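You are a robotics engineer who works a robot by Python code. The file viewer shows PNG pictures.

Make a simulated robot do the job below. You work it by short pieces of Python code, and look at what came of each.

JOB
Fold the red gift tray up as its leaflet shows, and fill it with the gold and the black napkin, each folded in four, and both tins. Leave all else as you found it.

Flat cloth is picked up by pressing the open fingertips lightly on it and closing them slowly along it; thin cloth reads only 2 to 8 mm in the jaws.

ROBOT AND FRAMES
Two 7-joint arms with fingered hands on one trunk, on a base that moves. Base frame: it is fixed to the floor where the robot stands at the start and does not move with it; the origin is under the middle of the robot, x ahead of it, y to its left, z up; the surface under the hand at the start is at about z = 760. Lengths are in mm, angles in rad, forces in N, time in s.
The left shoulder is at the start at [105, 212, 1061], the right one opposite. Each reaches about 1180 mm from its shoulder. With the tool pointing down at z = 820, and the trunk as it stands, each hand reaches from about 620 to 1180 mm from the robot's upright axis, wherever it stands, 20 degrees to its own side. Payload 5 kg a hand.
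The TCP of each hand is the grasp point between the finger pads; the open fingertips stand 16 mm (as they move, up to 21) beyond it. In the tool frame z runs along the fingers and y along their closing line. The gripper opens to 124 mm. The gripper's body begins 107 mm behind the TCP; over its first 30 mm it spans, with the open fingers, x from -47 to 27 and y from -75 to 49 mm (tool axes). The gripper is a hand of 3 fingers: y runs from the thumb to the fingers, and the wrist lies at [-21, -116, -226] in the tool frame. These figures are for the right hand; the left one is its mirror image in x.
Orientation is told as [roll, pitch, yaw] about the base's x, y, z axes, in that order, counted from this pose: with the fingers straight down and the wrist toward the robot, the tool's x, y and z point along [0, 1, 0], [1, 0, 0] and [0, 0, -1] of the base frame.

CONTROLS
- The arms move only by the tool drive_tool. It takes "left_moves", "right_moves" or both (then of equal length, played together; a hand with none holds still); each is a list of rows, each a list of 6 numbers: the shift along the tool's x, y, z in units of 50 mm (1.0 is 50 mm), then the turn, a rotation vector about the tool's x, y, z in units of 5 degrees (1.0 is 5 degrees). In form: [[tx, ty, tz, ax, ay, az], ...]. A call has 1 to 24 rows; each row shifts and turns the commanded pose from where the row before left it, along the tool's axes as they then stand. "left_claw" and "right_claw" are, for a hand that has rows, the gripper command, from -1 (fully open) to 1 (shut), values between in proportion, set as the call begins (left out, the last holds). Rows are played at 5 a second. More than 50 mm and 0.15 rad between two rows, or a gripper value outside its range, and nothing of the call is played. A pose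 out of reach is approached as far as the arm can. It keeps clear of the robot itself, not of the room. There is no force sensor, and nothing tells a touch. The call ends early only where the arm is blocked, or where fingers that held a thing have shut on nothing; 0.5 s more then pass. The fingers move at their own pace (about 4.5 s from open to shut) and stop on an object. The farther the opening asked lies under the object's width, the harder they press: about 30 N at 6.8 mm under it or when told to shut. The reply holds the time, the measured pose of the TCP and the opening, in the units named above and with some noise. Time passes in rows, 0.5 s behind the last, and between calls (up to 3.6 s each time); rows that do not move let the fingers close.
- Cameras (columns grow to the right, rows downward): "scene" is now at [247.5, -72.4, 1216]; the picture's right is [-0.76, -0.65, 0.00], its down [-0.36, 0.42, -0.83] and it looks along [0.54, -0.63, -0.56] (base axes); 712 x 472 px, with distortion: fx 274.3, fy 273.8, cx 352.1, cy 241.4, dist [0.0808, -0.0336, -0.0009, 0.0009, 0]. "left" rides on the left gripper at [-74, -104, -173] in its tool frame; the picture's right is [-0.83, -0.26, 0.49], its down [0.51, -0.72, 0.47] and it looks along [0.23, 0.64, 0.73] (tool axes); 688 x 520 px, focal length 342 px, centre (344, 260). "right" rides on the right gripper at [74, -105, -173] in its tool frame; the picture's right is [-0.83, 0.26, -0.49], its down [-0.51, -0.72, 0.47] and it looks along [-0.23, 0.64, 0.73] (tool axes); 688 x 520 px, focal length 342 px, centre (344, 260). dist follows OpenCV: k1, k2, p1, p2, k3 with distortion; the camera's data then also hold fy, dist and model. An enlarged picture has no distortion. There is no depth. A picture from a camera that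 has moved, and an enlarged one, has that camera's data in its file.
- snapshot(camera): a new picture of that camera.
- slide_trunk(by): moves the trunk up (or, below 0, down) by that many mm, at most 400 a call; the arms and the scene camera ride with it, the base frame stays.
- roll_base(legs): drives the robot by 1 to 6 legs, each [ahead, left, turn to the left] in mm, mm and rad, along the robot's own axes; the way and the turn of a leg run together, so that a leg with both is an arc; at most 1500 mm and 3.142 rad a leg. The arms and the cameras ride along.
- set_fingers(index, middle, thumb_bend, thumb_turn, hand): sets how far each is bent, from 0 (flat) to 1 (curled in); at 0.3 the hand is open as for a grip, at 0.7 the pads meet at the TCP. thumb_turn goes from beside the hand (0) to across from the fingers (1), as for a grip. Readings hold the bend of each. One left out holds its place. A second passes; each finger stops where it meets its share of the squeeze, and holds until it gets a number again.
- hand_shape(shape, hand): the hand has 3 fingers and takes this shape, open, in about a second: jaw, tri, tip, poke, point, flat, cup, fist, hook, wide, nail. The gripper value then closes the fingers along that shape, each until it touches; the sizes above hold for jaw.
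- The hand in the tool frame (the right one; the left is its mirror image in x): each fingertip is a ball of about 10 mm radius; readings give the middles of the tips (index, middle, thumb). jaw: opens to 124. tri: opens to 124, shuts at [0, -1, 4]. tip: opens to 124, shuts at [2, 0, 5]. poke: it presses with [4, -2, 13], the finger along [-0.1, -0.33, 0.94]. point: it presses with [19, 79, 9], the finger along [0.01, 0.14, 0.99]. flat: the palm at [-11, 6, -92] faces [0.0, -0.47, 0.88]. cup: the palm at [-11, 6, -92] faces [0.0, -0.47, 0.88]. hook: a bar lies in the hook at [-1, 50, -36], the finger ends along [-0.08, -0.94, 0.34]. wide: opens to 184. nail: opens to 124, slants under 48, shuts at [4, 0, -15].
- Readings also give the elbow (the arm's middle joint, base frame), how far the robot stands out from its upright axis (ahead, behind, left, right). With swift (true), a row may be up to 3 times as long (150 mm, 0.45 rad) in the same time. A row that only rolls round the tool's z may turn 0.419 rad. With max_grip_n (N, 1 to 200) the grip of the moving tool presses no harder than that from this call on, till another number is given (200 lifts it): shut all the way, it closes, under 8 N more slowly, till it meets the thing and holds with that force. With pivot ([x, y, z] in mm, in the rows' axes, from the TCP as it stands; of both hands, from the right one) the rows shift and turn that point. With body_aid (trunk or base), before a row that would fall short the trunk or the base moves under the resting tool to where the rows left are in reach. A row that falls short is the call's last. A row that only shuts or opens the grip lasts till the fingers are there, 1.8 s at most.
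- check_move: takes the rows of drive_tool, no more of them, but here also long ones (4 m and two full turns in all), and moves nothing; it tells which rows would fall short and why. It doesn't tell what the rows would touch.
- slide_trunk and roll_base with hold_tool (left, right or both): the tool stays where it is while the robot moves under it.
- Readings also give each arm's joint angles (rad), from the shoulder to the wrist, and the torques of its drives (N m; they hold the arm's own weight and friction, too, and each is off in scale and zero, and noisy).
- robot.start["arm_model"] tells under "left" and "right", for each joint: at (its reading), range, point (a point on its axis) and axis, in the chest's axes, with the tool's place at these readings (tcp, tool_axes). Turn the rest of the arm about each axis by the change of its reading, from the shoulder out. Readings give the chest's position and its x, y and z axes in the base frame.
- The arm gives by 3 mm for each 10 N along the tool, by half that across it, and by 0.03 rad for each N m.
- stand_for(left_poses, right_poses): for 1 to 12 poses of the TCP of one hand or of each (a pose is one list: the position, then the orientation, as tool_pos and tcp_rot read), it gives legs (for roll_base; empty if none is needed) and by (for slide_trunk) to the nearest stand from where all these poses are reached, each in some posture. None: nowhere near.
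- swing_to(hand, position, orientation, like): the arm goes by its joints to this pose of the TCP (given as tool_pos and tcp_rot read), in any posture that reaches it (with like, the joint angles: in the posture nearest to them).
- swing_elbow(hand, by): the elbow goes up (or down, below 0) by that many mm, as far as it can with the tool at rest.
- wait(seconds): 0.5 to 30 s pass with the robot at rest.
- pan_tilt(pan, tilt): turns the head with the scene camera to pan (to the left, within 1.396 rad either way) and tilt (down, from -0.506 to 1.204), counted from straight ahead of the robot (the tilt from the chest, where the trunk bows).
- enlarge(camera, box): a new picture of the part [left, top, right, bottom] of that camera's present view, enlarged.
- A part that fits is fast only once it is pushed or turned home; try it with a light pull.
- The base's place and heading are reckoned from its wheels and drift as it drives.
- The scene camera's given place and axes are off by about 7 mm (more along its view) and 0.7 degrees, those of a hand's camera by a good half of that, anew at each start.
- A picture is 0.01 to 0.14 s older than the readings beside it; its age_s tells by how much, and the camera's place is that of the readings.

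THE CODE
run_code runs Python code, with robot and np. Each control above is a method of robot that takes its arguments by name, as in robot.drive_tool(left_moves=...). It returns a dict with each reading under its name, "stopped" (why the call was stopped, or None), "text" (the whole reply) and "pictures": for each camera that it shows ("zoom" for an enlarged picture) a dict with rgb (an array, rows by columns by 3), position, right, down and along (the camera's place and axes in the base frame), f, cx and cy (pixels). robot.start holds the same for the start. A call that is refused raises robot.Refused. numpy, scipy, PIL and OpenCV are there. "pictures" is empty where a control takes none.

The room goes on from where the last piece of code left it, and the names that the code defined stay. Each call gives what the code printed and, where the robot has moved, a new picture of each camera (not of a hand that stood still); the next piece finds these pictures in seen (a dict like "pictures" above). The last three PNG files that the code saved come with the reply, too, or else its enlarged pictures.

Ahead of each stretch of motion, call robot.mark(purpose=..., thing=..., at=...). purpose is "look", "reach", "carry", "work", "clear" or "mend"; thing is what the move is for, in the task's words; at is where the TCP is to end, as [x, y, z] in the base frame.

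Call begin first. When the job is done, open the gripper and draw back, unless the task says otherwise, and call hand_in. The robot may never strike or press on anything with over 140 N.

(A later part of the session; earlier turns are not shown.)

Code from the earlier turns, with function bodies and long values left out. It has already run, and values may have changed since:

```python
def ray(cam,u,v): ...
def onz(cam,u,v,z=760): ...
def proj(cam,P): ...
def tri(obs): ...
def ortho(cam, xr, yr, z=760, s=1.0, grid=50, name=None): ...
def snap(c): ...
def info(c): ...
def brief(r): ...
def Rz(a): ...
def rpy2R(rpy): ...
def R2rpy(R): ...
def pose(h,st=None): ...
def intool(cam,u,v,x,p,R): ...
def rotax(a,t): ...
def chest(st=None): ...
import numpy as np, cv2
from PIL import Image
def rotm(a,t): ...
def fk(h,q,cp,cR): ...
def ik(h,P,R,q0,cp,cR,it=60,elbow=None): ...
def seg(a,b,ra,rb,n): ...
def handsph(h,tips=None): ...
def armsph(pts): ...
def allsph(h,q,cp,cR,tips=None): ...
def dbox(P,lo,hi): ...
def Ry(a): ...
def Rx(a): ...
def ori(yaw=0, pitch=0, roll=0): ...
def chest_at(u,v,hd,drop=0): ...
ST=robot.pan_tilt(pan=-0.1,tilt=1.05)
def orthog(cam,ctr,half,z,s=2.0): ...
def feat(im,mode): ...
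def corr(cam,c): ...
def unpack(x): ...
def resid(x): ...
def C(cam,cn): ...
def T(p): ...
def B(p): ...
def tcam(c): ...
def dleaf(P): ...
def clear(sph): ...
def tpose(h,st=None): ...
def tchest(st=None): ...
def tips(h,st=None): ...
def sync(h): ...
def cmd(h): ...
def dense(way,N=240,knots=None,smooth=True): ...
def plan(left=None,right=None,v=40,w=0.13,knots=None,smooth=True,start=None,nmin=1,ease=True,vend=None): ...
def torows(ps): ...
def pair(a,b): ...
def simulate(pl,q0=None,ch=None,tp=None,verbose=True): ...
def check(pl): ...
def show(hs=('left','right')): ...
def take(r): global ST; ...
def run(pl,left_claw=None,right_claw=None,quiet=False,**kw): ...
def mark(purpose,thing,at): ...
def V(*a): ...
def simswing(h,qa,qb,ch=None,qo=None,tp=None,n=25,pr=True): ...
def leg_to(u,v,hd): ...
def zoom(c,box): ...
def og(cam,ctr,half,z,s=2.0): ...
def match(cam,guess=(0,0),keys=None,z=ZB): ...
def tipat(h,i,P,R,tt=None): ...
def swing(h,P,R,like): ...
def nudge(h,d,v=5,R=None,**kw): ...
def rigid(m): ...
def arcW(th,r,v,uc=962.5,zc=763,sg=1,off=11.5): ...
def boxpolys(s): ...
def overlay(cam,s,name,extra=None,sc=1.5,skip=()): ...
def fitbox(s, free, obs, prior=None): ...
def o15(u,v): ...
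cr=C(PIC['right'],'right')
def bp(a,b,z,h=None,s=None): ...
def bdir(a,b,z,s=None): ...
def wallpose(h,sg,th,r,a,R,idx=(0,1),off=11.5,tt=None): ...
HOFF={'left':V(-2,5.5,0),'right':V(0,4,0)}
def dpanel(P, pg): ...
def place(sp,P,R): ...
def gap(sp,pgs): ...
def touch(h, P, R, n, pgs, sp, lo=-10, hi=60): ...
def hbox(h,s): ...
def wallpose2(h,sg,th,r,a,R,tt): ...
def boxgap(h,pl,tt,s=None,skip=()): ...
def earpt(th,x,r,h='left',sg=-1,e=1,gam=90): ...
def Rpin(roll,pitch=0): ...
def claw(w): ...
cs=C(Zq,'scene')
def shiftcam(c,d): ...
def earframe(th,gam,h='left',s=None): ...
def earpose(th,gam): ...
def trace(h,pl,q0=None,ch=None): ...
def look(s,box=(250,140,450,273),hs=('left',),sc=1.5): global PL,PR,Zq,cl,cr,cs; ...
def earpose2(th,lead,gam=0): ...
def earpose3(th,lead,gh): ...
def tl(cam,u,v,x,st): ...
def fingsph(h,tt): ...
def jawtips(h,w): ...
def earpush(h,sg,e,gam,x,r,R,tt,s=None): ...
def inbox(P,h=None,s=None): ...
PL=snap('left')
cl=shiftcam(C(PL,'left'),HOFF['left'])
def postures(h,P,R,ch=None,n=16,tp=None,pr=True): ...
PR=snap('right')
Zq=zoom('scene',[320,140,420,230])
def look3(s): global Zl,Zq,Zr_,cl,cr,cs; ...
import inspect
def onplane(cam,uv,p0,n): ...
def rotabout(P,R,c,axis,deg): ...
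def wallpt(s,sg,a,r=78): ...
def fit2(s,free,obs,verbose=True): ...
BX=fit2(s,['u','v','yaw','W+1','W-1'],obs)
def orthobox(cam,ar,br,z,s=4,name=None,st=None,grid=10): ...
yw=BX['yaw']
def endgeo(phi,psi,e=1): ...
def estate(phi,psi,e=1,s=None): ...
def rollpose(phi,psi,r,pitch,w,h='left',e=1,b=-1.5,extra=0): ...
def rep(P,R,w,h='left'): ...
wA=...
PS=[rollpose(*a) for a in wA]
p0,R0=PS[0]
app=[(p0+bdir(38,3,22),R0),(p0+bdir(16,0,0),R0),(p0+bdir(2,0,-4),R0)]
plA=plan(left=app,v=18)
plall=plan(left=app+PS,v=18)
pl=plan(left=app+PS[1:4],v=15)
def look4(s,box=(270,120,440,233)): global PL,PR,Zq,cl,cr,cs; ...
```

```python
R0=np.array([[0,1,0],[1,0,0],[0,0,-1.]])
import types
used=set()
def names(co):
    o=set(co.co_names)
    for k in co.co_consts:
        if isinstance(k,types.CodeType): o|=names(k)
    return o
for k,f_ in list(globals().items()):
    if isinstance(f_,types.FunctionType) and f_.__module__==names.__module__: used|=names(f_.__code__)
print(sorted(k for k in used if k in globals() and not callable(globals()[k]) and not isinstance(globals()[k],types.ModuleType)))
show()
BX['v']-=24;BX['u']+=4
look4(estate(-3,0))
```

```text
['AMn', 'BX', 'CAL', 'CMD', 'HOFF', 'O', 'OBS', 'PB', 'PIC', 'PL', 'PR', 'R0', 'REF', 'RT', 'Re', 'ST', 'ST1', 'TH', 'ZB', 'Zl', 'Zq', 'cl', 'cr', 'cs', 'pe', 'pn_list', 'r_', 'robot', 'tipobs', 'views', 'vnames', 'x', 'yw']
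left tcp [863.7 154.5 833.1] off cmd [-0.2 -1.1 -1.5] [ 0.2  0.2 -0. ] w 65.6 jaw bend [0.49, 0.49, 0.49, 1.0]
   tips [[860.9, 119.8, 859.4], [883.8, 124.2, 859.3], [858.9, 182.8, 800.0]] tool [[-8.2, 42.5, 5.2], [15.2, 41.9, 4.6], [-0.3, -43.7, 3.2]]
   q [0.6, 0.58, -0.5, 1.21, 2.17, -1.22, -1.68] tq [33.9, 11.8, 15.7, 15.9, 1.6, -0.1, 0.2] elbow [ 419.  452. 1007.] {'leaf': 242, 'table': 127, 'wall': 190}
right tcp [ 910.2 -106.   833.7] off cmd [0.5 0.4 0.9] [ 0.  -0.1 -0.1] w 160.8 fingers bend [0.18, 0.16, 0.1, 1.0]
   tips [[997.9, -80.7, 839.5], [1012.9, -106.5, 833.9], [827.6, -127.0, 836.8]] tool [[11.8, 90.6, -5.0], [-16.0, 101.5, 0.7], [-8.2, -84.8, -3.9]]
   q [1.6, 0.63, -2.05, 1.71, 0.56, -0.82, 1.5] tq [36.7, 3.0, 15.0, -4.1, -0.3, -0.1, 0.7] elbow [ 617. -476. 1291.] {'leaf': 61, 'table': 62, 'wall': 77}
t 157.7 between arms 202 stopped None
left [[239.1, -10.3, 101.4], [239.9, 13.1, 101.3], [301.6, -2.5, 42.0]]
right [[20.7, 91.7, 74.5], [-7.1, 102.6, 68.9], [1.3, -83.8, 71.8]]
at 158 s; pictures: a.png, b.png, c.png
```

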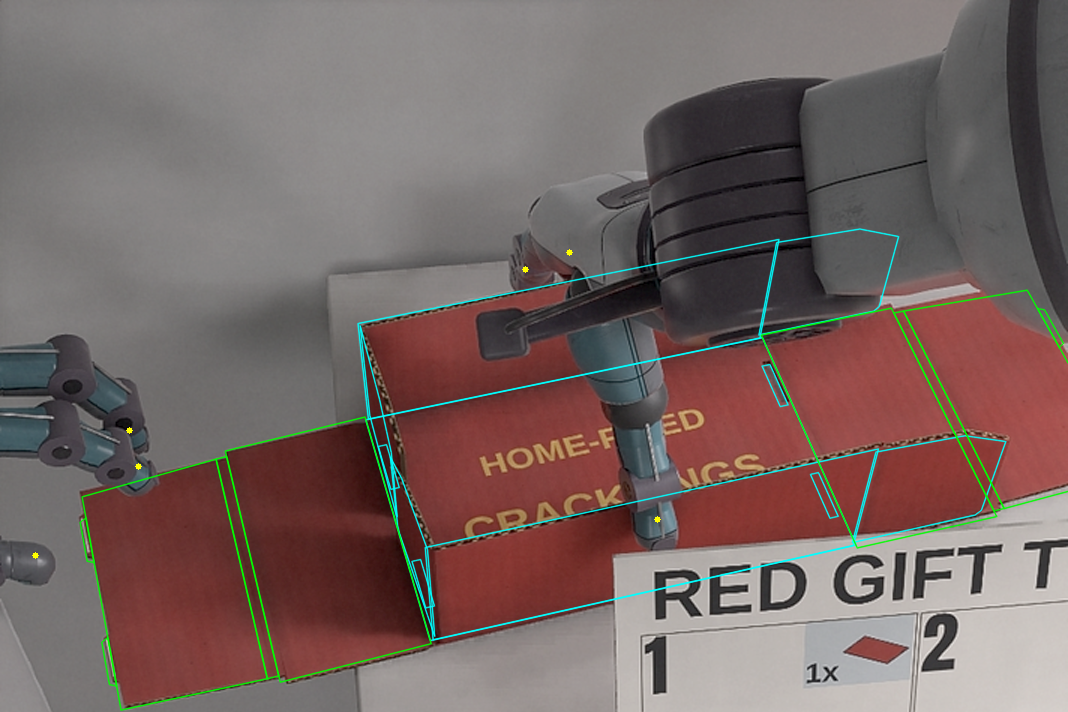

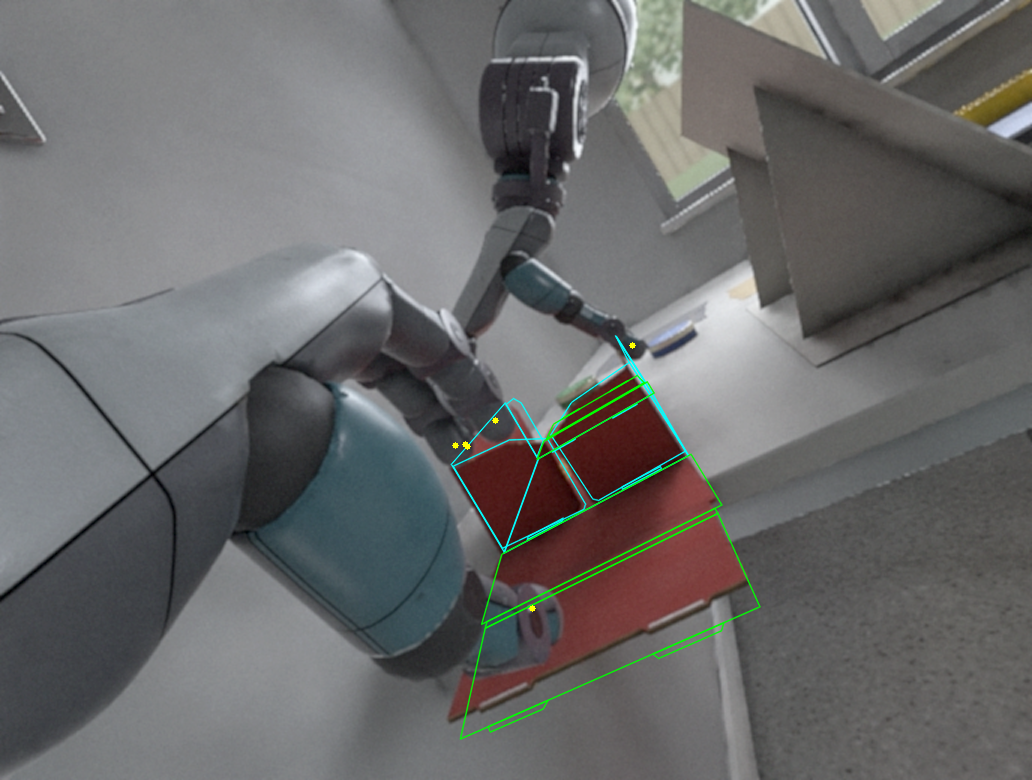

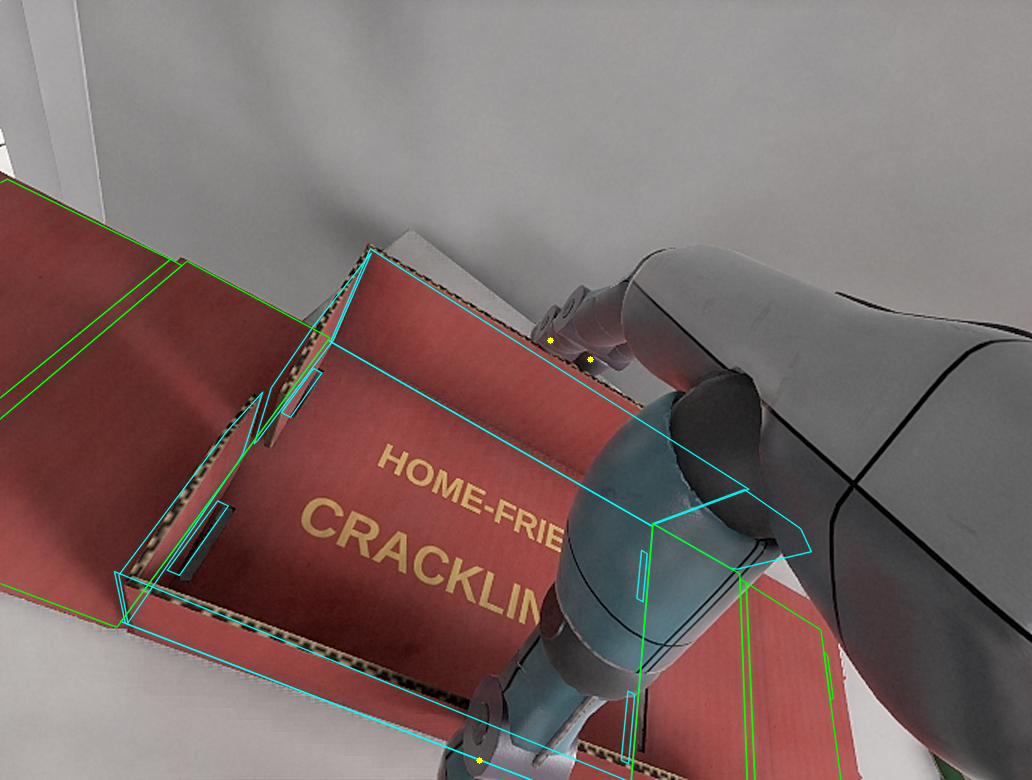

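```python
BX['O+1']=1.5;BX['v']-=1
Z2=zoom('scene',[240,160,310,220]);c2=C(Z2,'scene')
def orthoplane(cam,o,ex,ey,xr,yr,s=4,grid=10,name=None,pts=None):
    X,Y=np.meshgrid(np.arange(xr[0],xr[1],1/s),np.arange(yr[0],yr[1],1/s))
    Pp=o+X.reshape(-1,1)*ex+Y.reshape(-1,1)*ey
    uv=np.nan_to_num(proj(cam,Pp),nan=-10).astype(np.float32)
    im=cv2.remap(np.ascontiguousarray(cam['rgb']),uv[:,0].reshape(X.shape),uv[:,1].reshape(X.shape),cv2.INTER_CUBIC)
    im=np.clip((im/255.)**0.7*255,0,255).astype(np.uint8);ov=im.copy()
    ys=range(int(np.ceil(yr[0]/grid))*grid,int(yr[1])+1,grid);xs=range(int(np.ceil(xr[0]/grid))*grid,int(xr[1])+1,grid)
    for y in ys: cv2.line(ov,(0,int((y-yr[0])*s)),(im.shape[1],int((y-yr[0])*s)),(0,255,255),1)
    for x_ in xs: cv2.line(ov,(int((x_-xr[0])*s),0),(int((x_-xr[0])*s),im.shape[0]),(0,255,255),1)
    im=cv2.addWeighted(ov,0.2,im,0.8,0)
    for y in ys: cv2.putText(im,str(y),(2,int((y-yr[0])*s)-2),0,0.35,(255,255,0),1)
    for x_ in list(xs)[::2]: cv2.putText(im,str(x_),(int((x_-xr[0])*s)+2,10),0,0.35,(255,255,0),1)
    if pts is not None:
        for q_ in pts: cv2.circle(im,(int((q_[0]-xr[0])*s),int((q_[1]-yr[0])*s)),int(q_[2]*s) if len(q_)>2 else 3,(255,255,0),1)
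    if name: Image.fromarray(im).save(name)
    return im
Pt,Rt=tpose('left');Pt=Pt-HOFF['left']
sp=fingsph('left',np.array(ST['left_fingertips']));print([x_.shape for x_ in sp]);print(sp[0].round(0))
pts=[(q_[1],q_[2],q_[3]) for q_ in sp[0]]
i1=orthoplane(c2,Pt+Rt[:,0]*-10,Rt[:,1],Rt[:,2],(-10,100),(-130,30),5,pts=pts)
i2=orthoplane(cl,Pt+Rt[:,0]*-10,Rt[:,1],Rt[:,2],(-10,100),(-130,30),5,pts=pts)
Image.fromarray(np.hstack([i1,i2])).save('a.png')
Image.fromarray(Z2['rgb']).save('b.png')
```

```text
[(16, 4), (16, 4), (19, 4)]
[[  -8.   42.    5.   10.]
 [  -8.   42.   -2.   10.]
 [  -8.   42.   -9.   10.]
 [  -8.   42.  -16.   10.]
 [  -8.   41.  -23.   11.]
 [  -8.   41.  -30.   11.]
 [  -9.   41.  -37.   11.]
 [  -9.   40.  -44.   11.]
 [  -9.   40.  -51.   12.]
 [  -9.   40.  -58.   12.]
 [  -9.   40.  -65.   12.]
 [  -9.   39.  -72.   12.]
 [  -9.   39.  -79.   13.]
 [  -9.   39.  -86.   13.]
 [  -9.   38.  -93.   13.]
 [  -9.   38. -100.   14.]]
at 158 s; pictures: a.png, b.png
```

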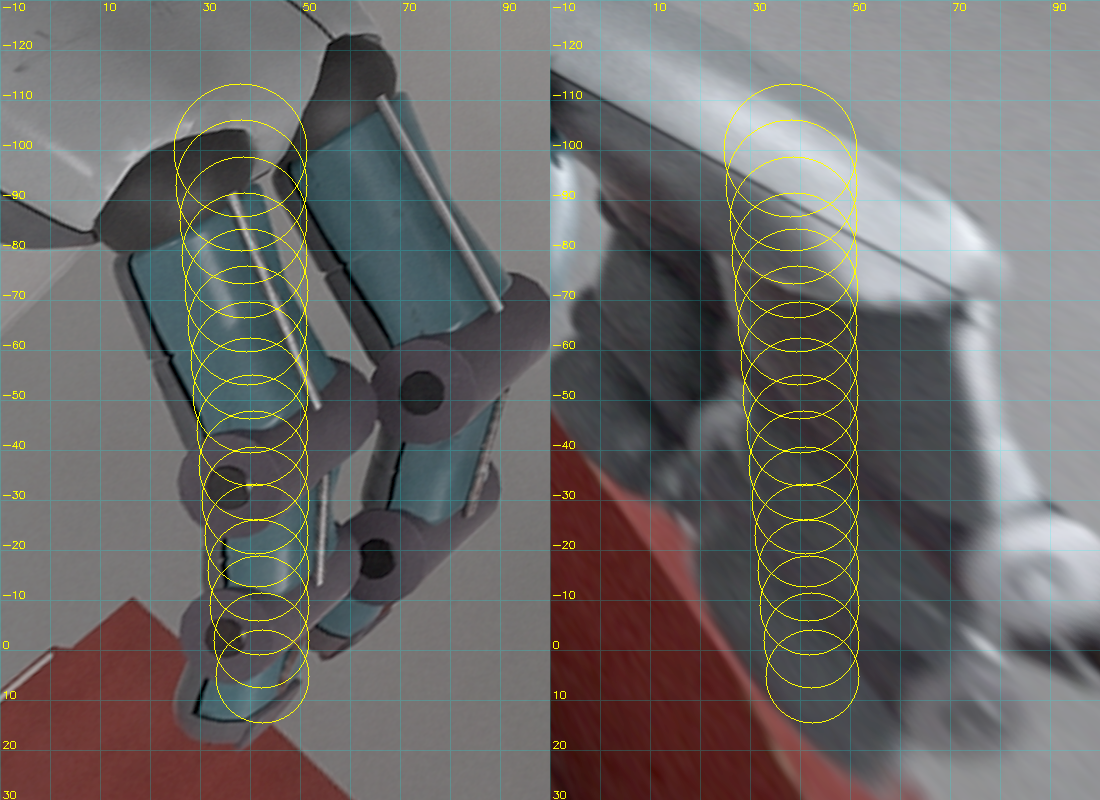

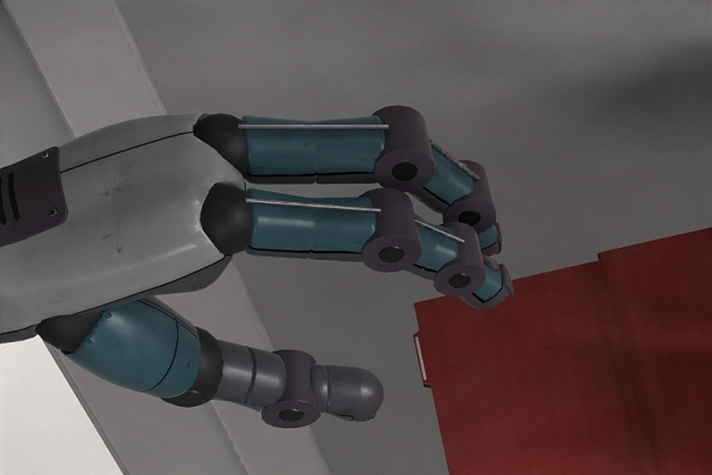

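```python
def fs2(h,w):
    tt=jawtips(h,w);f=(124-w)/58.;an=np.radians([36-11*f,17-21*f,3-27*f]);L=[58,33,20];out=[]
    for i in (0,1):
        pts=[np.array([tt[i][1],tt[i][2]])]
        for a_,l_ in zip(an[::-1],L[::-1]): pts.append(pts[-1]-l_*np.array([np.sin(a_),np.cos(a_)]))
        rad=[10.5,12,13,14];o=[]
        e_=pts[0]+(pts[0]-pts[1])/20*4;o.append([tt[i][0],e_[0],e_[1],10])
        for k in range(3):
            for t_ in np.linspace(0,1,6): q_=pts[k]*(1-t_)+pts[k+1]*t_;o.append([tt[i][0],q_[0],q_[1],rad[k]*(1-t_)+rad[k+1]*t_])
        out.append(np.array(o))
    th=out[0].copy();th[:,0]=0;th[:,1]=-(th[:,1]-tt[0][1])+tt[2][1];th[:,2]+=tt[2][2]-tt[0][2];out.append(th)
    return out
def rollpose(phi,psi,r,pitch,w,h='left',e=1,b=-1.5,extra=0):
    hh,t,s,d=endgeo(phi,psi);n=np.array([d[1],-d[0]]);c=s+r*d
    R=ori(yw-90*e,pitch);tt=jawtips(h,w);m=(tt[0]+tt[1])/2;m[0]=0
    P=bp(e*c[0],b,c[1],h)-R@m
    pg=hbox(h,estate(phi,psi,e));nn=bdir(e*n[0],0,n[1])
    P=touch(h,P,R,nn,[pg[f'I{e:+d}']],np.vstack(fs2(h,w)[:2]))+nn*extra
    return P,R
def sideplot(items,name='a.png',h='left',e=1,ar=(0,420),zr=(-120,220),s=2.4):
    im=np.full((int((zr[1]-zr[0])*s),int((ar[1]-ar[0])*s),3),255,np.uint8);px=lambda a_,z_:(int((ar[1]-a_)*s),int((zr[1]-z_)*s))
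    cv2.line(im,px(0,0),px(117,0),(0,0,0),2);cv2.rectangle(im,px(0,0),px(114,78),(180,180,180),1)
    cols=[(255,0,0),(0,150,0),(0,0,255),(200,120,0),(150,0,150),(0,150,150)]
    for i,(st,(P,R),w) in enumerate(items):
        col=cols[i%6];hh,t,s_,d=endgeo(*st)
        for p_,q_ in ((hh,t),(t,s_),(s_,s_+76*d)): cv2.line(im,px(*p_),px(*q_),col,3)
        f=fs2(h,w)
        for sp in (f[0],f[2]):
            for q_ in sp[::2]:
                b_=inbox(P+R@q_[:3],h);cv2.circle(im,px(e*b_[0],b_[2]),int(q_[3]*s),col,1)
    Image.fromarray(im).save(name)
wA=[(1.5,0,58,45,124),(12,8,58,46,124),(25,18,58,47,124),(38,28,58,48,124),(50,42,58,48,104),(57,56,58,48,84),(63,70,58,47,66),(75,85,58,46,66),(88,95,58,32,66),(90,120,56,15,54),(90,150,54,5,34),(90,180,52,0,8)]
PS=[rollpose(*a) for a in wA]
for a,(P,R) in zip(wA,PS):
    hh,t,s,d=endgeo(*a[:2]);th=inbox(P+R@jawtips('left',a[4])[2],'left');q=np.array([th[0],th[2]])-hh;dd=(t-hh)/80
    print(a,P.round(0),rep(P,R,a[4]),'thumb r %.0f gap %.1f'%(q@dd,q@np.array([dd[1],-dd[0]])-11.25))
sideplot([(a[:2],ps,a[4]) for a,ps in zip(wA,PS)][0:8:2]+[(wA[8][:2],PS[8],66)],'a.png')
sideplot([(a[:2],ps,a[4]) for a,ps in zip(wA,PS)][8:],'b.png',ar=(0,250),zr=(-20,200),s=4)
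```

```text
(1.5, 0, 58, 45, 124) [858. 196. 689.] [[261.8, -10.0, -22.6], [364.3, -1.5, -123.0]] thumb r 244 gap 117.0
(12, 8, 58, 46, 124) [858. 194. 732.] [[261.3, -10.0, 21.5], [362.0, -1.5, -80.7]] thumb r 223 gap 117.5
(25, 18, 58, 47, 124) [861. 176. 778.] [[243.4, -10.0, 68.6], [342.3, -1.5, -35.4]] thumb r 190 gap 114.9
(38, 28, 58, 48, 124) [865. 150. 809.] [[218.0, -10.0, 100.9], [315.1, -1.5, -4.7]] thumb r 154 gap 113.5
(50, 42, 58, 48, 104) [871. 109. 840.] [[183.0, -10.0, 124.0], [266.8, -1.5, 33.3]] thumb r 123 gap 81.3
(57, 56, 58, 48, 84) [877.  73. 855.] [[153.8, -10.0, 131.5], [224.2, -1.5, 55.6]] thumb r 106 gap 47.7
(63, 70, 58, 47, 66) [882.  41. 861.] [[126.4, -10.0, 130.7], [185.9, -1.5, 69.2]] thumb r 94 gap 18.1
(75, 85, 58, 46, 66) [888.   3. 851.] [[87.4, -10.0, 119.8], [147.9, -1.5, 59.4]] thumb r 67 gap 2.9
(88, 95, 58, 32, 66) [892. -22. 840.] [[56.7, -10.0, 100.0], [130.0, -1.5, 56.0]] thumb r 58 gap -0.2
(90, 120, 56, 15, 54) [893. -27. 824.] [[53.8, -10.0, 70.6], [125.2, -1.5, 53.0]] thumb r 54 gap -3.1
(90, 150, 54, 5, 34) [892. -22. 803.] [[69.3, -10.0, 42.3], [122.7, -1.5, 39.1]] thumb r 40 gap -5.5
(90, 180, 52, 0, 8) [890.  -8. 790.] [[96.5, -10.0, 26.8], [124.0, -1.5, 28.3]] thumb r 29 gap -4.3
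at 158 s; pictures: a.png, b.png
```

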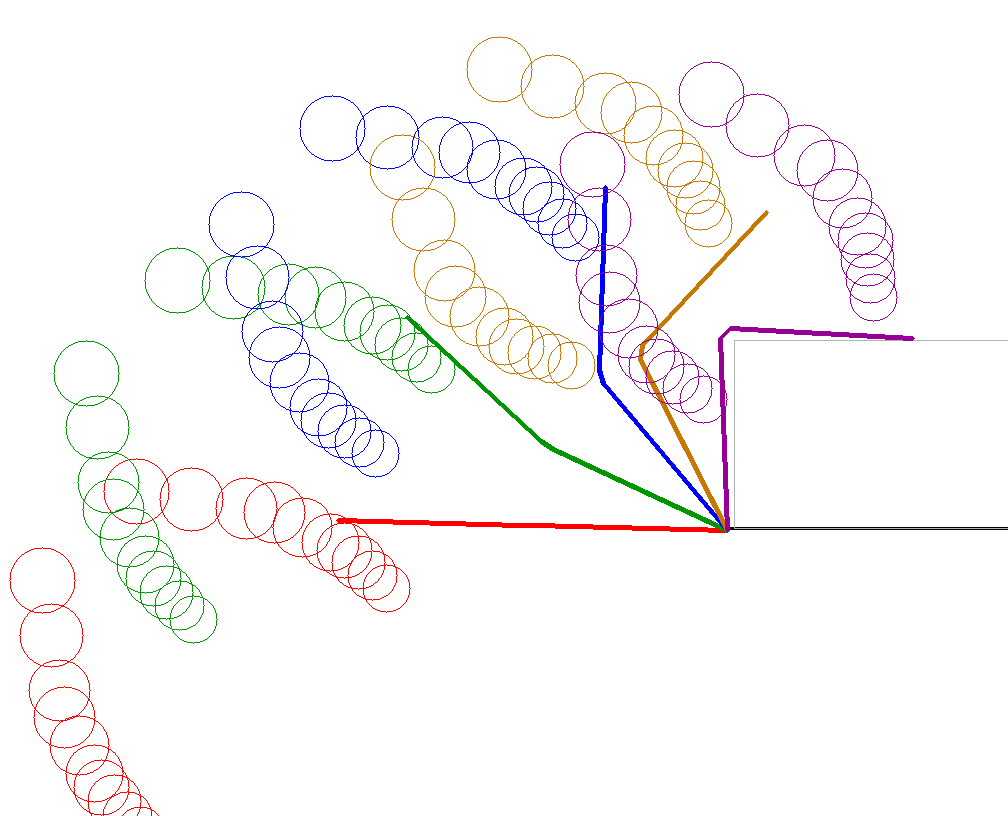

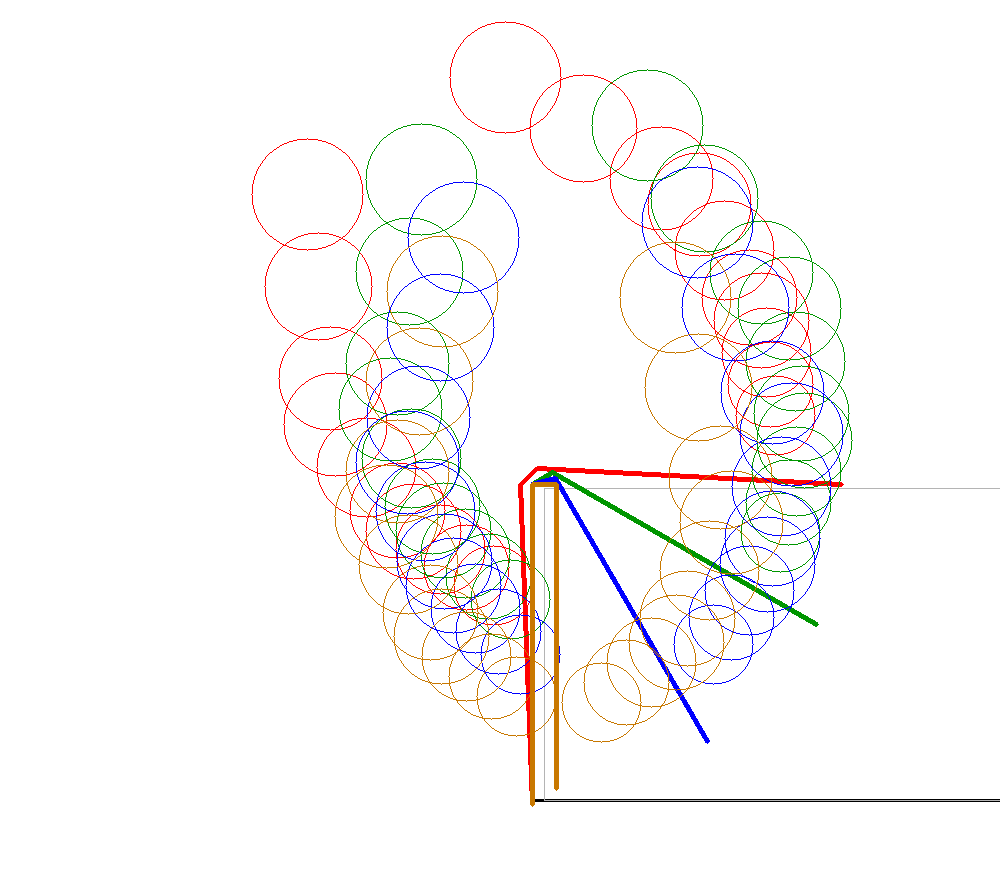

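```python
def fs2(h,w):
    tt=jawtips(h,w);f=(124-w)/58.;an=np.radians([36-11*f,17-21*f,3-27*f]);L=[58,33,20];out=[]
    for i in (0,1):
        pts=[np.array([tt[i][1],tt[i][2]])]
        for a_,l_ in zip(an[::-1],L[::-1]): pts.append(pts[-1]-l_*np.array([np.sin(a_),np.cos(a_)]))
        rad=[10.3,12,13,14];o=[]
        for k in range(3):
            for t_ in np.linspace(0,1,6): q_=pts[k]*(1-t_)+pts[k+1]*t_;o.append([tt[i][0],q_[0],q_[1],rad[k]*(1-t_)+rad[k+1]*t_])
        out.append(np.array(o))
    th=out[0].copy();th[:,0]=0;th[:,1]=-(th[:,1]-tt[0][1])+tt[2][1];th[:,2]+=tt[2][2]-tt[0][2];out.append(th)
    return out
def tippose(a,z,pitch,w,h='left',e=1,b=-1.5):
    R=ori(yw-90*e,pitch);tt=jawtips(h,w);m=(tt[0]+tt[1])/2;m[0]=0
    return bp(e*a,b,z,h)-R@m,R
def gap2(h,pl,ws,s,skip=()):
    pg=hbox(h,s);pgs=[v for k,v in pg.items() if k[0] in 'WEOSITf' and k not in skip]
    return [round(gap(place(np.vstack(fs2(h,w_)),P_,R_),pgs)) for (P_,R_),w_ in zip(pl[h],ws)]
PS=[rollpose(*a) for a in wA]
app=[tippose(275,75,44,124),tippose(308,10,43,124),tippose(302,-28,43,124),tippose(280,-37,44,124),tippose(262,-33,45,124)]
plA=plan(left=app,v=22);n=len(plA['left']);print(n);simulate(plA)
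for ws in ([66]*n,[min(124,66+5*i) for i in range(n)],[124]*n): print(gap2('left',plA,ws,BX))
trace('left',plan(left=app+PS[1:],v=22))
```

```text
13
sim left 12 rows {'leaf': 242, 'table': 127, 'wall': 190, 'err': 0, 'dq': 1} q [ 0.72  0.41 -0.51  0.58  2.17 -1.45 -2.09] elbow [ 477.  380. 1001.]
between arms 202
[31, 33, 42, 50, 37, 29, 31, 38, 42, 47, 39, 28, 21]
[31, 34, 44, 55, 41, 31, 25, 24, 27, 33, 26, 16, 9]
[35, 44, 60, 70, 53, 37, 24, 17, 19, 28, 23, 15, 9]
at 158 s; pictures: none, as the robot has not moved
```

```python
simulate(plan(left=app+PS[1:],v=22))
mark('mend','end wall of the red gift tray',app[-1][0])
run(plA,left_claw=-1)
look4(BX,box=(240,120,440,253))
```

```text
sim left 33 rows {'leaf': 168, 'table': 14, 'wall': 146, 'err': 0, 'dq': 1} q [ 0.98  0.46 -1.09  1.35  1.36 -1.01 -0.82] elbow [ 551.  389. 1072.]
between arms 30
left tcp [857.9 195.1 676.5] off cmd [ 0.3 -1.  -1.7] [-0.2  0.  -0.2] w 117.0 jaw bend [0.3, 0.3, 0.34, 0.98]
   tips [[857.4, 141.5, 724.1], [881.0, 145.0, 723.5], [850.4, 244.2, 624.3]] tool [[-8.7, 71.0, 4.0], [15.1, 70.7, 4.5], [0.1, -72.1, 1.5]]
   q [0.72, 0.39, -0.48, 0.56, 2.13, -1.47, -2.09] tq [37.4, 8.5, 9.9, 14.1, 1.6, -0.8, 0.2] elbow [ 481.  374. 1000.] {'leaf': 252, 'table': 105, 'wall': 196}
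t 160.6 between arms 257 stopped None
left [[262.1, -10.2, -33.9], [261.8, 13.6, -34.5], [364.6, -1.2, -133.7]]
right [[21.7, 91.9, 74.5], [-6.1, 102.8, 68.9], [2.3, -83.5, 71.8]]
at 161 s; pictures: scene, left, a.png, b.png, c.png
```

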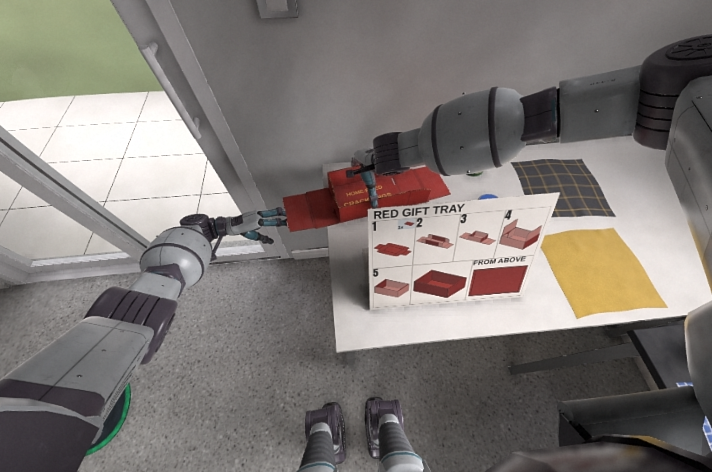

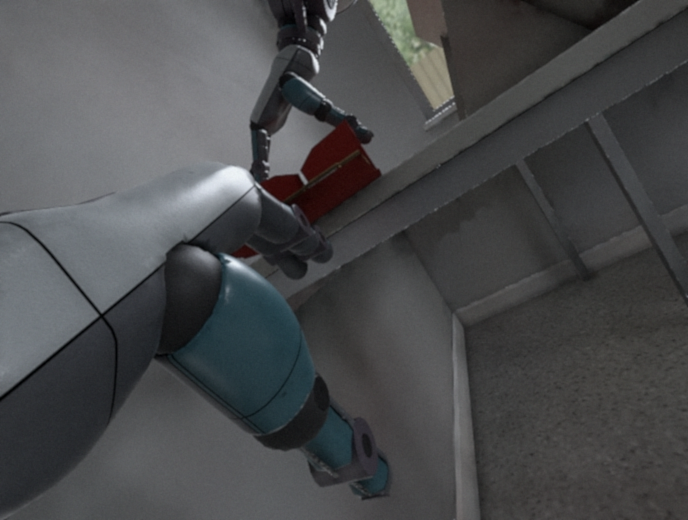

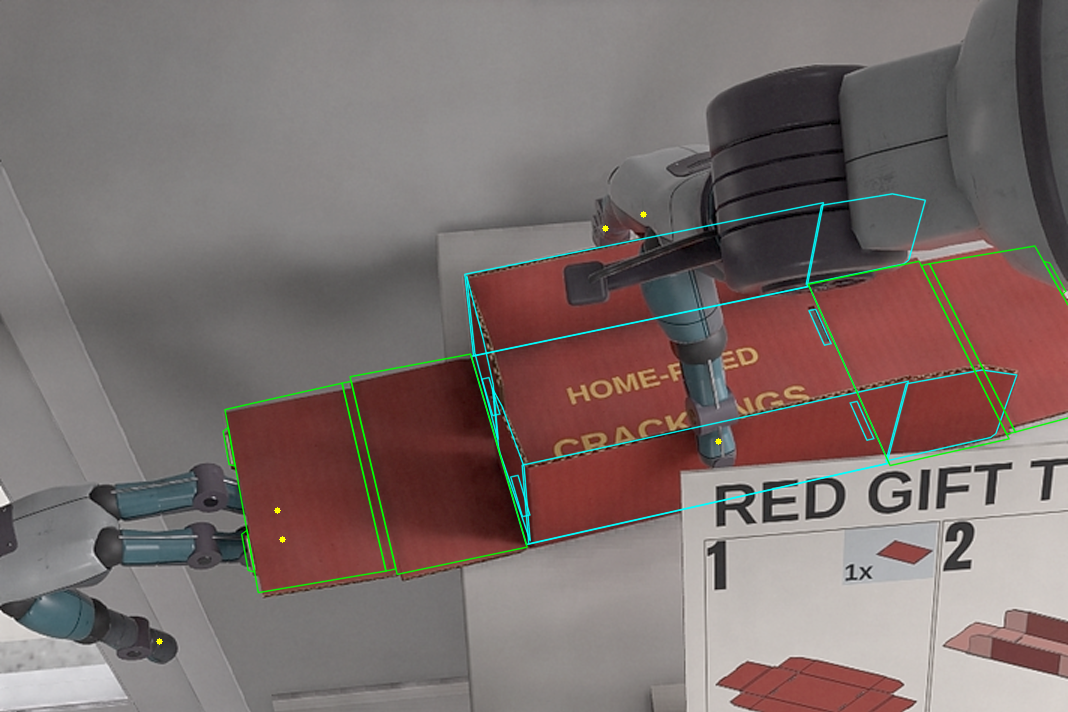

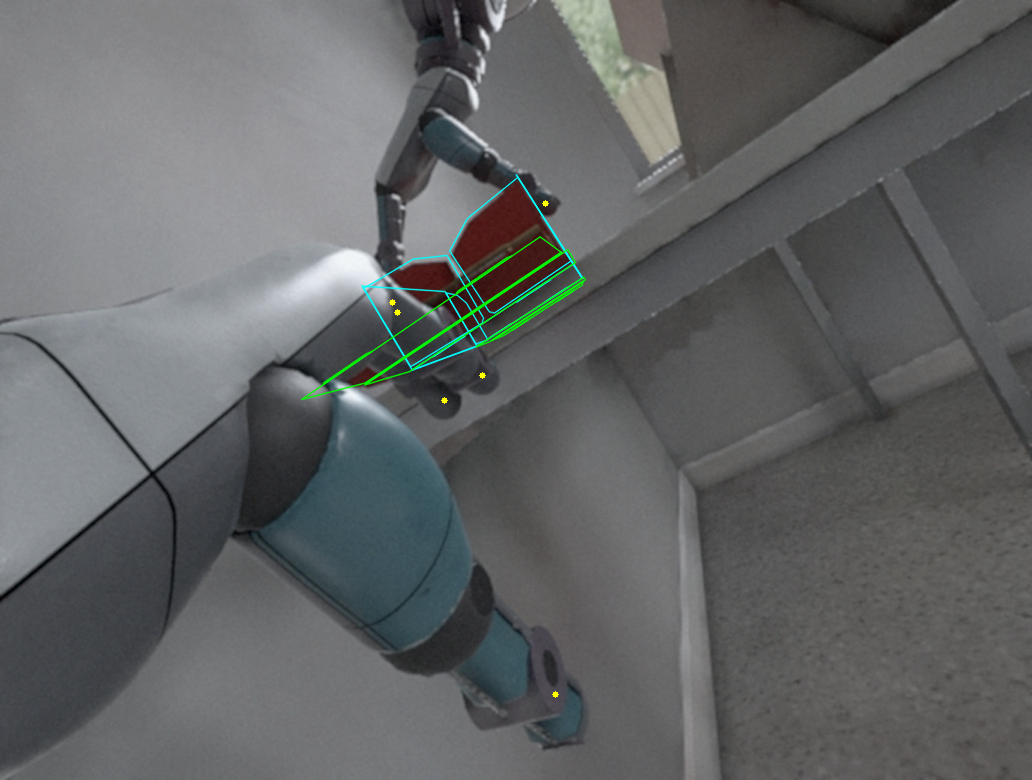

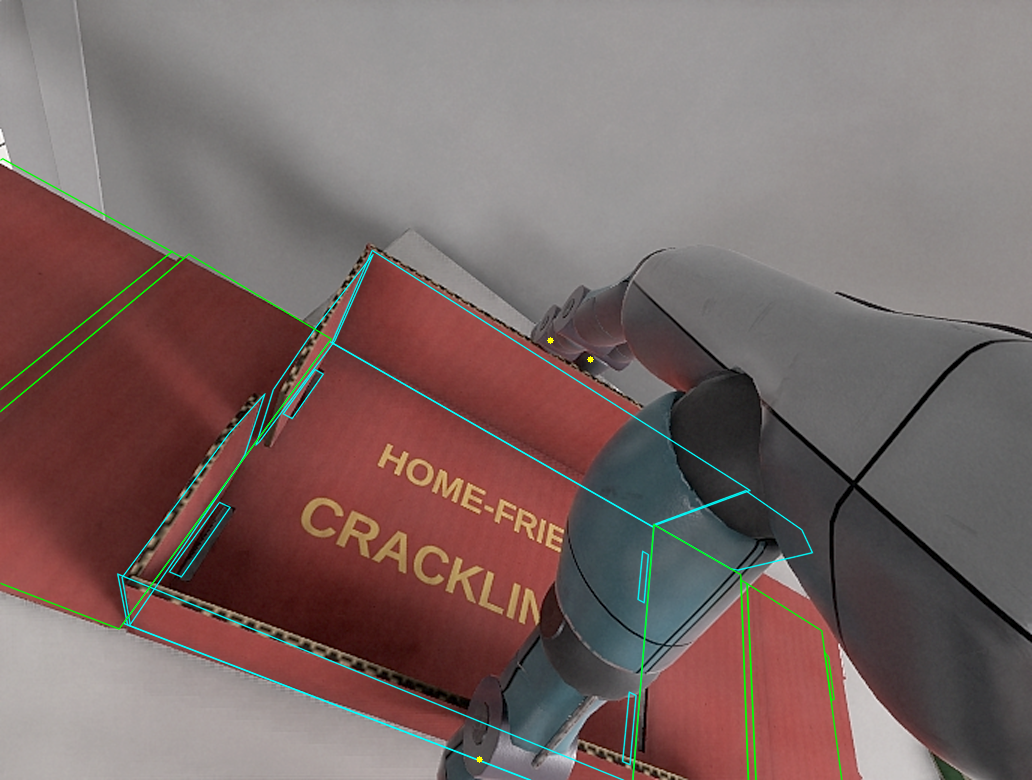

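```python
pl=plan(left=PS[1:4],v=15);print(len(pl['left']))
mark('work','end wall of the red gift tray',PS[3][0])
run(pl)
look4(estate(38,28),box=(240,120,440,253))
```

```text
13
left tcp [865.3 148.  808.7] off cmd [ 0.3 -0.5 -1.4] [-0.1 -0.  -0. ] w 117.2 jaw bend [0.3, 0.3, 0.34, 0.97]
   tips [[864.5, 96.9, 858.8], [889.2, 100.0, 858.6], [858.2, 194.6, 754.1]] tool [[-8.7, 71.0, 4.0], [16.2, 71.3, 4.7], [0.1, -72.1, 1.5]]
   q [0.61, 0.53, -0.49, 1.1, 2.21, -1.26, -1.77] tq [34.4, 10.5, 14.1, 16.2, 1.7, -0.2, 0.2] elbow [425. 431. 996.] {'leaf': 227, 'table': 111, 'wall': 190}
t 164.3 between arms 183 stopped None
left [[216.9, -10.0, 100.8], [216.1, 14.9, 100.6], [314.3, -1.2, -3.9]]
right [[21.7, 92.0, 74.4], [-6.1, 102.9, 68.8], [2.3, -83.4, 71.7]]
at 165 s; pictures: scene, left, a.png, b.png, c.png
```

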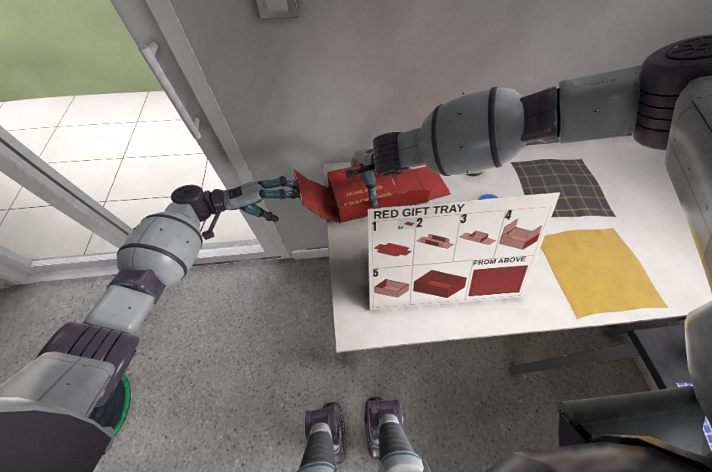

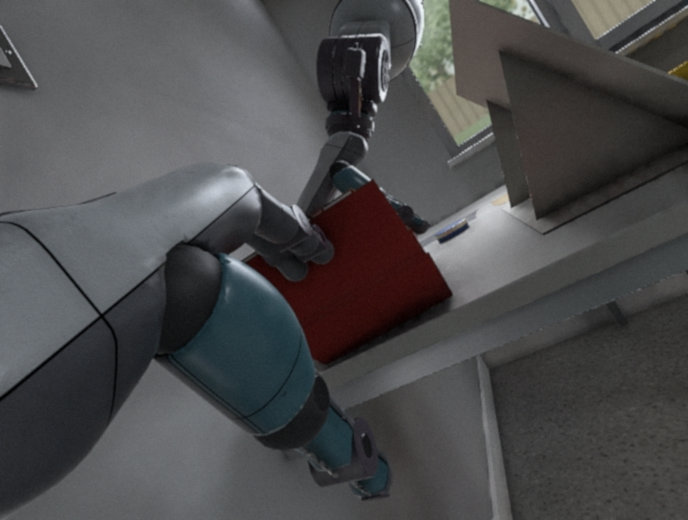

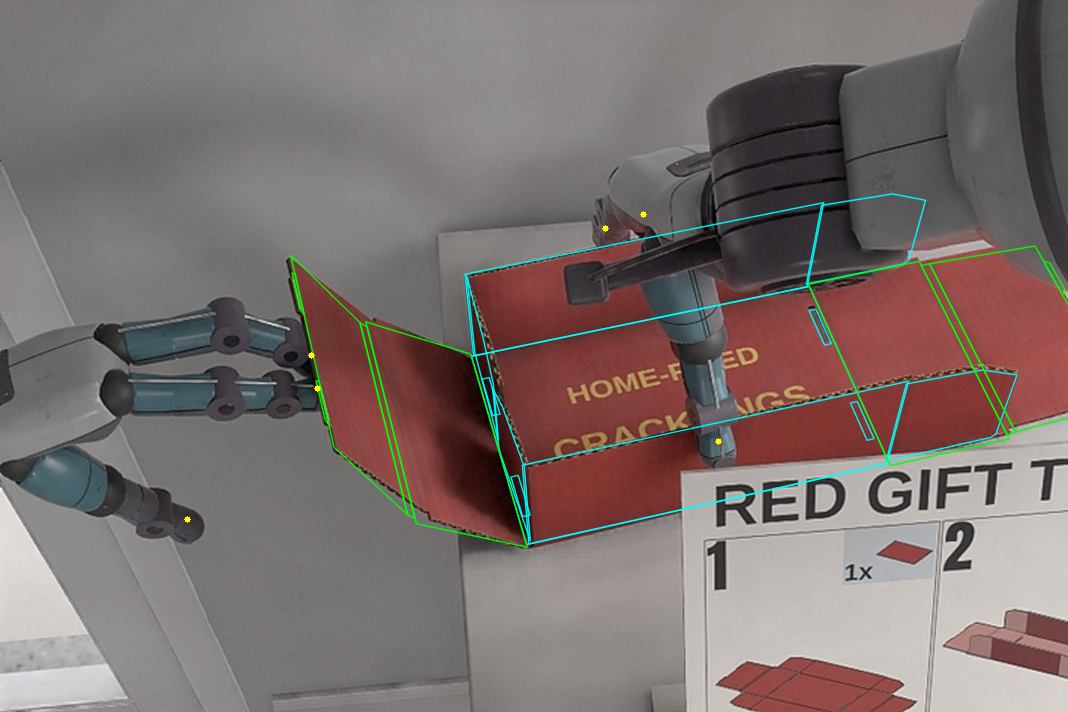

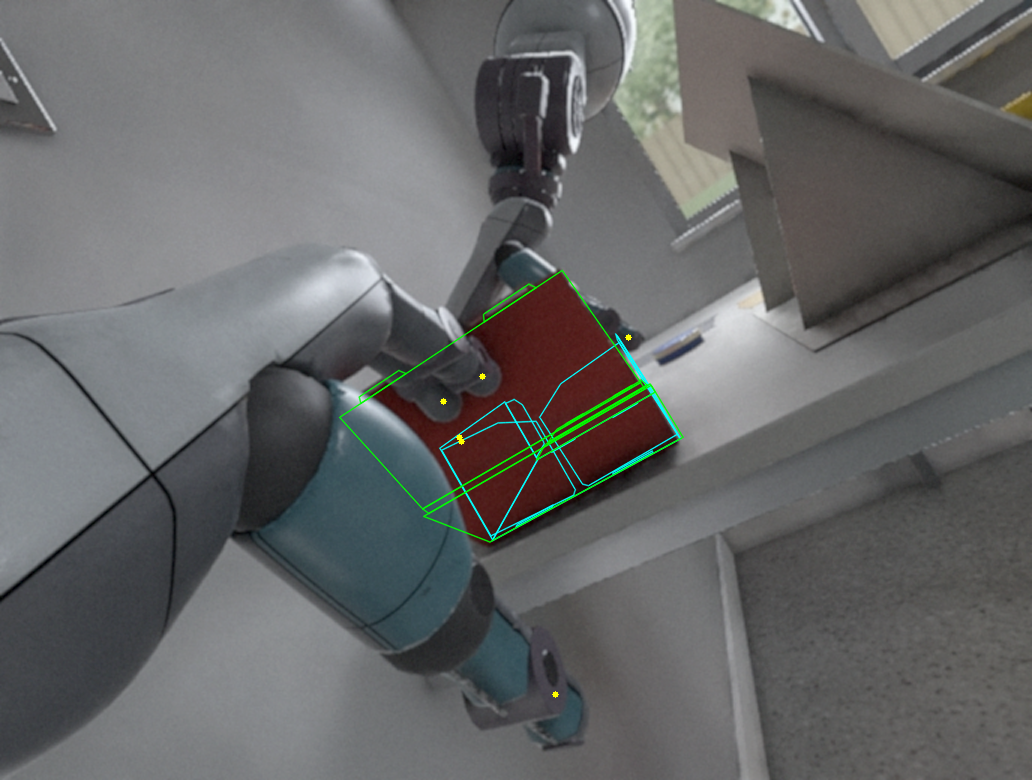

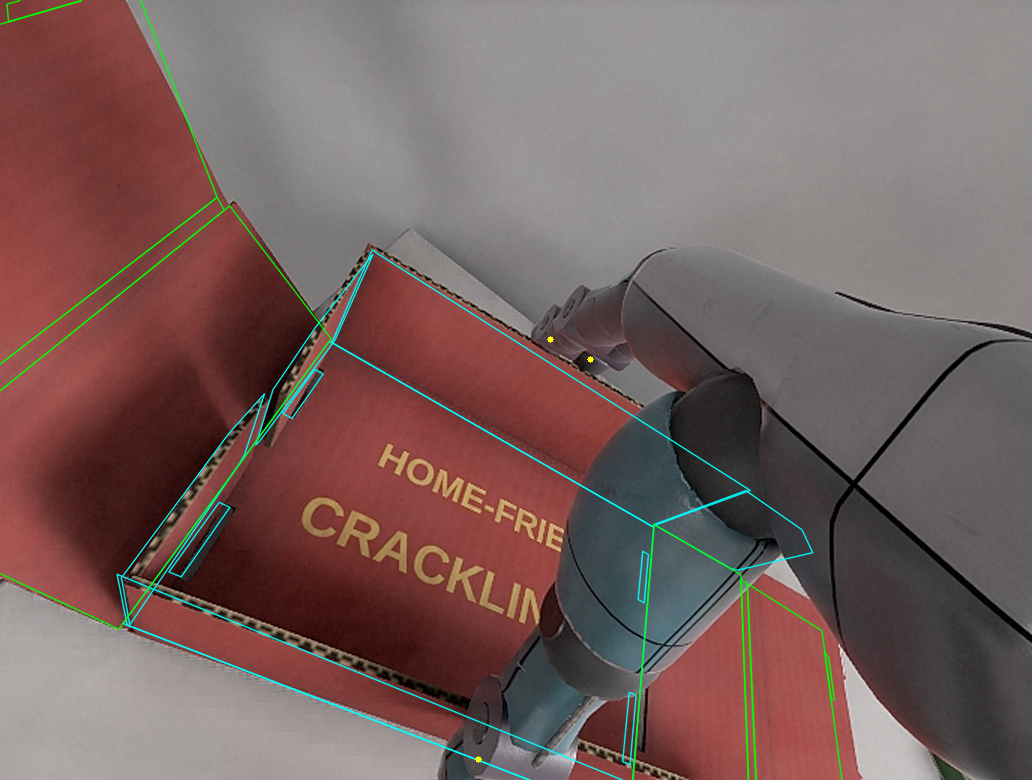

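```python
def rollrows(keys,ns,h='left',e=1):
    out=[];par=[]
    for k0,k1,n in zip(keys[:-1],keys[1:],ns):
        for t_ in np.arange(1,n+1)/n:
            a_=np.array(k0,float)*(1-t_)+np.array(k1,float)*t_;par.append(a_);out.append(rollpose(*a_,h=h,e=e))
    return out,par
def rowplan(h,ps): return {h:[cmd(h)]+list(ps)}
print(type(pl),pl.keys(),len(pl['left']),np.abs(pl['left'][-1][0]-cmd('left')[0]).max())
ps,par=rollrows([(38,28,58,48,124),(52,40,58,48,102),(59,55,58,48,84),(65,69,58,47,66),(76,84,58,46,66)],[4,3,4,4])
pl=rowplan('left',ps);simulate(pl)
print([round(np.linalg.norm(b_[0]-a_[0])) for a_,b_ in zip(pl['left'][:-1],pl['left'][1:])])
mark('work','end wall of the red gift tray',ps[-1][0])
run(pl,left_claw=claw(66))
look4(estate(76,84))
```

```text
<class 'dict'> dict_keys(['left']) 13 0.0
sim left 15 rows {'leaf': 183, 'table': 31, 'wall': 167, 'err': 0, 'dq': 0} q [ 0.67  0.42 -0.6   1.24  2.08 -1.04 -1.6 ] elbow [456. 382. 988.]
between arms 39
[14, 14, 14, 14, 13, 13, 13, 9, 8, 8, 8, 10, 9, 9, 9]
left tcp [ 8.882e+02 -3.000e-01  8.482e+02] off cmd [-0.1 -0.4  0.3] [-0.4 -0.2  0.2] w 65.4 jaw bend [0.49, 0.49, 0.49, 1.0]
   tips [[885.2, -34.0, 875.3], [909.2, -29.6, 875.8], [883.5, 28.4, 814.4]] tool [[-8.2, 42.3, 5.1], [16.2, 42.2, 4.4], [-0.2, -44.5, 2.2]]
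   q [0.66, 0.42, -0.6, 1.24, 2.08, -1.04, -1.61] tq [36.4, 2.0, 12.6, 16.7, 1.1, 0.1, 0.2] elbow [456. 380. 987.] {'leaf': 181, 'table': 44, 'wall': 167}
t 168.7 between arms 61 stopped None
left [[84.3, -9.8, 117.3], [85.0, 14.6, 117.8], [146.3, -1.9, 56.4]]
right [[20.7, 91.9, 74.3], [-7.1, 102.8, 68.7], [1.0, -83.1, 71.2]]
at 169 s; pictures: scene, left, a.png, b.png, c.png
```

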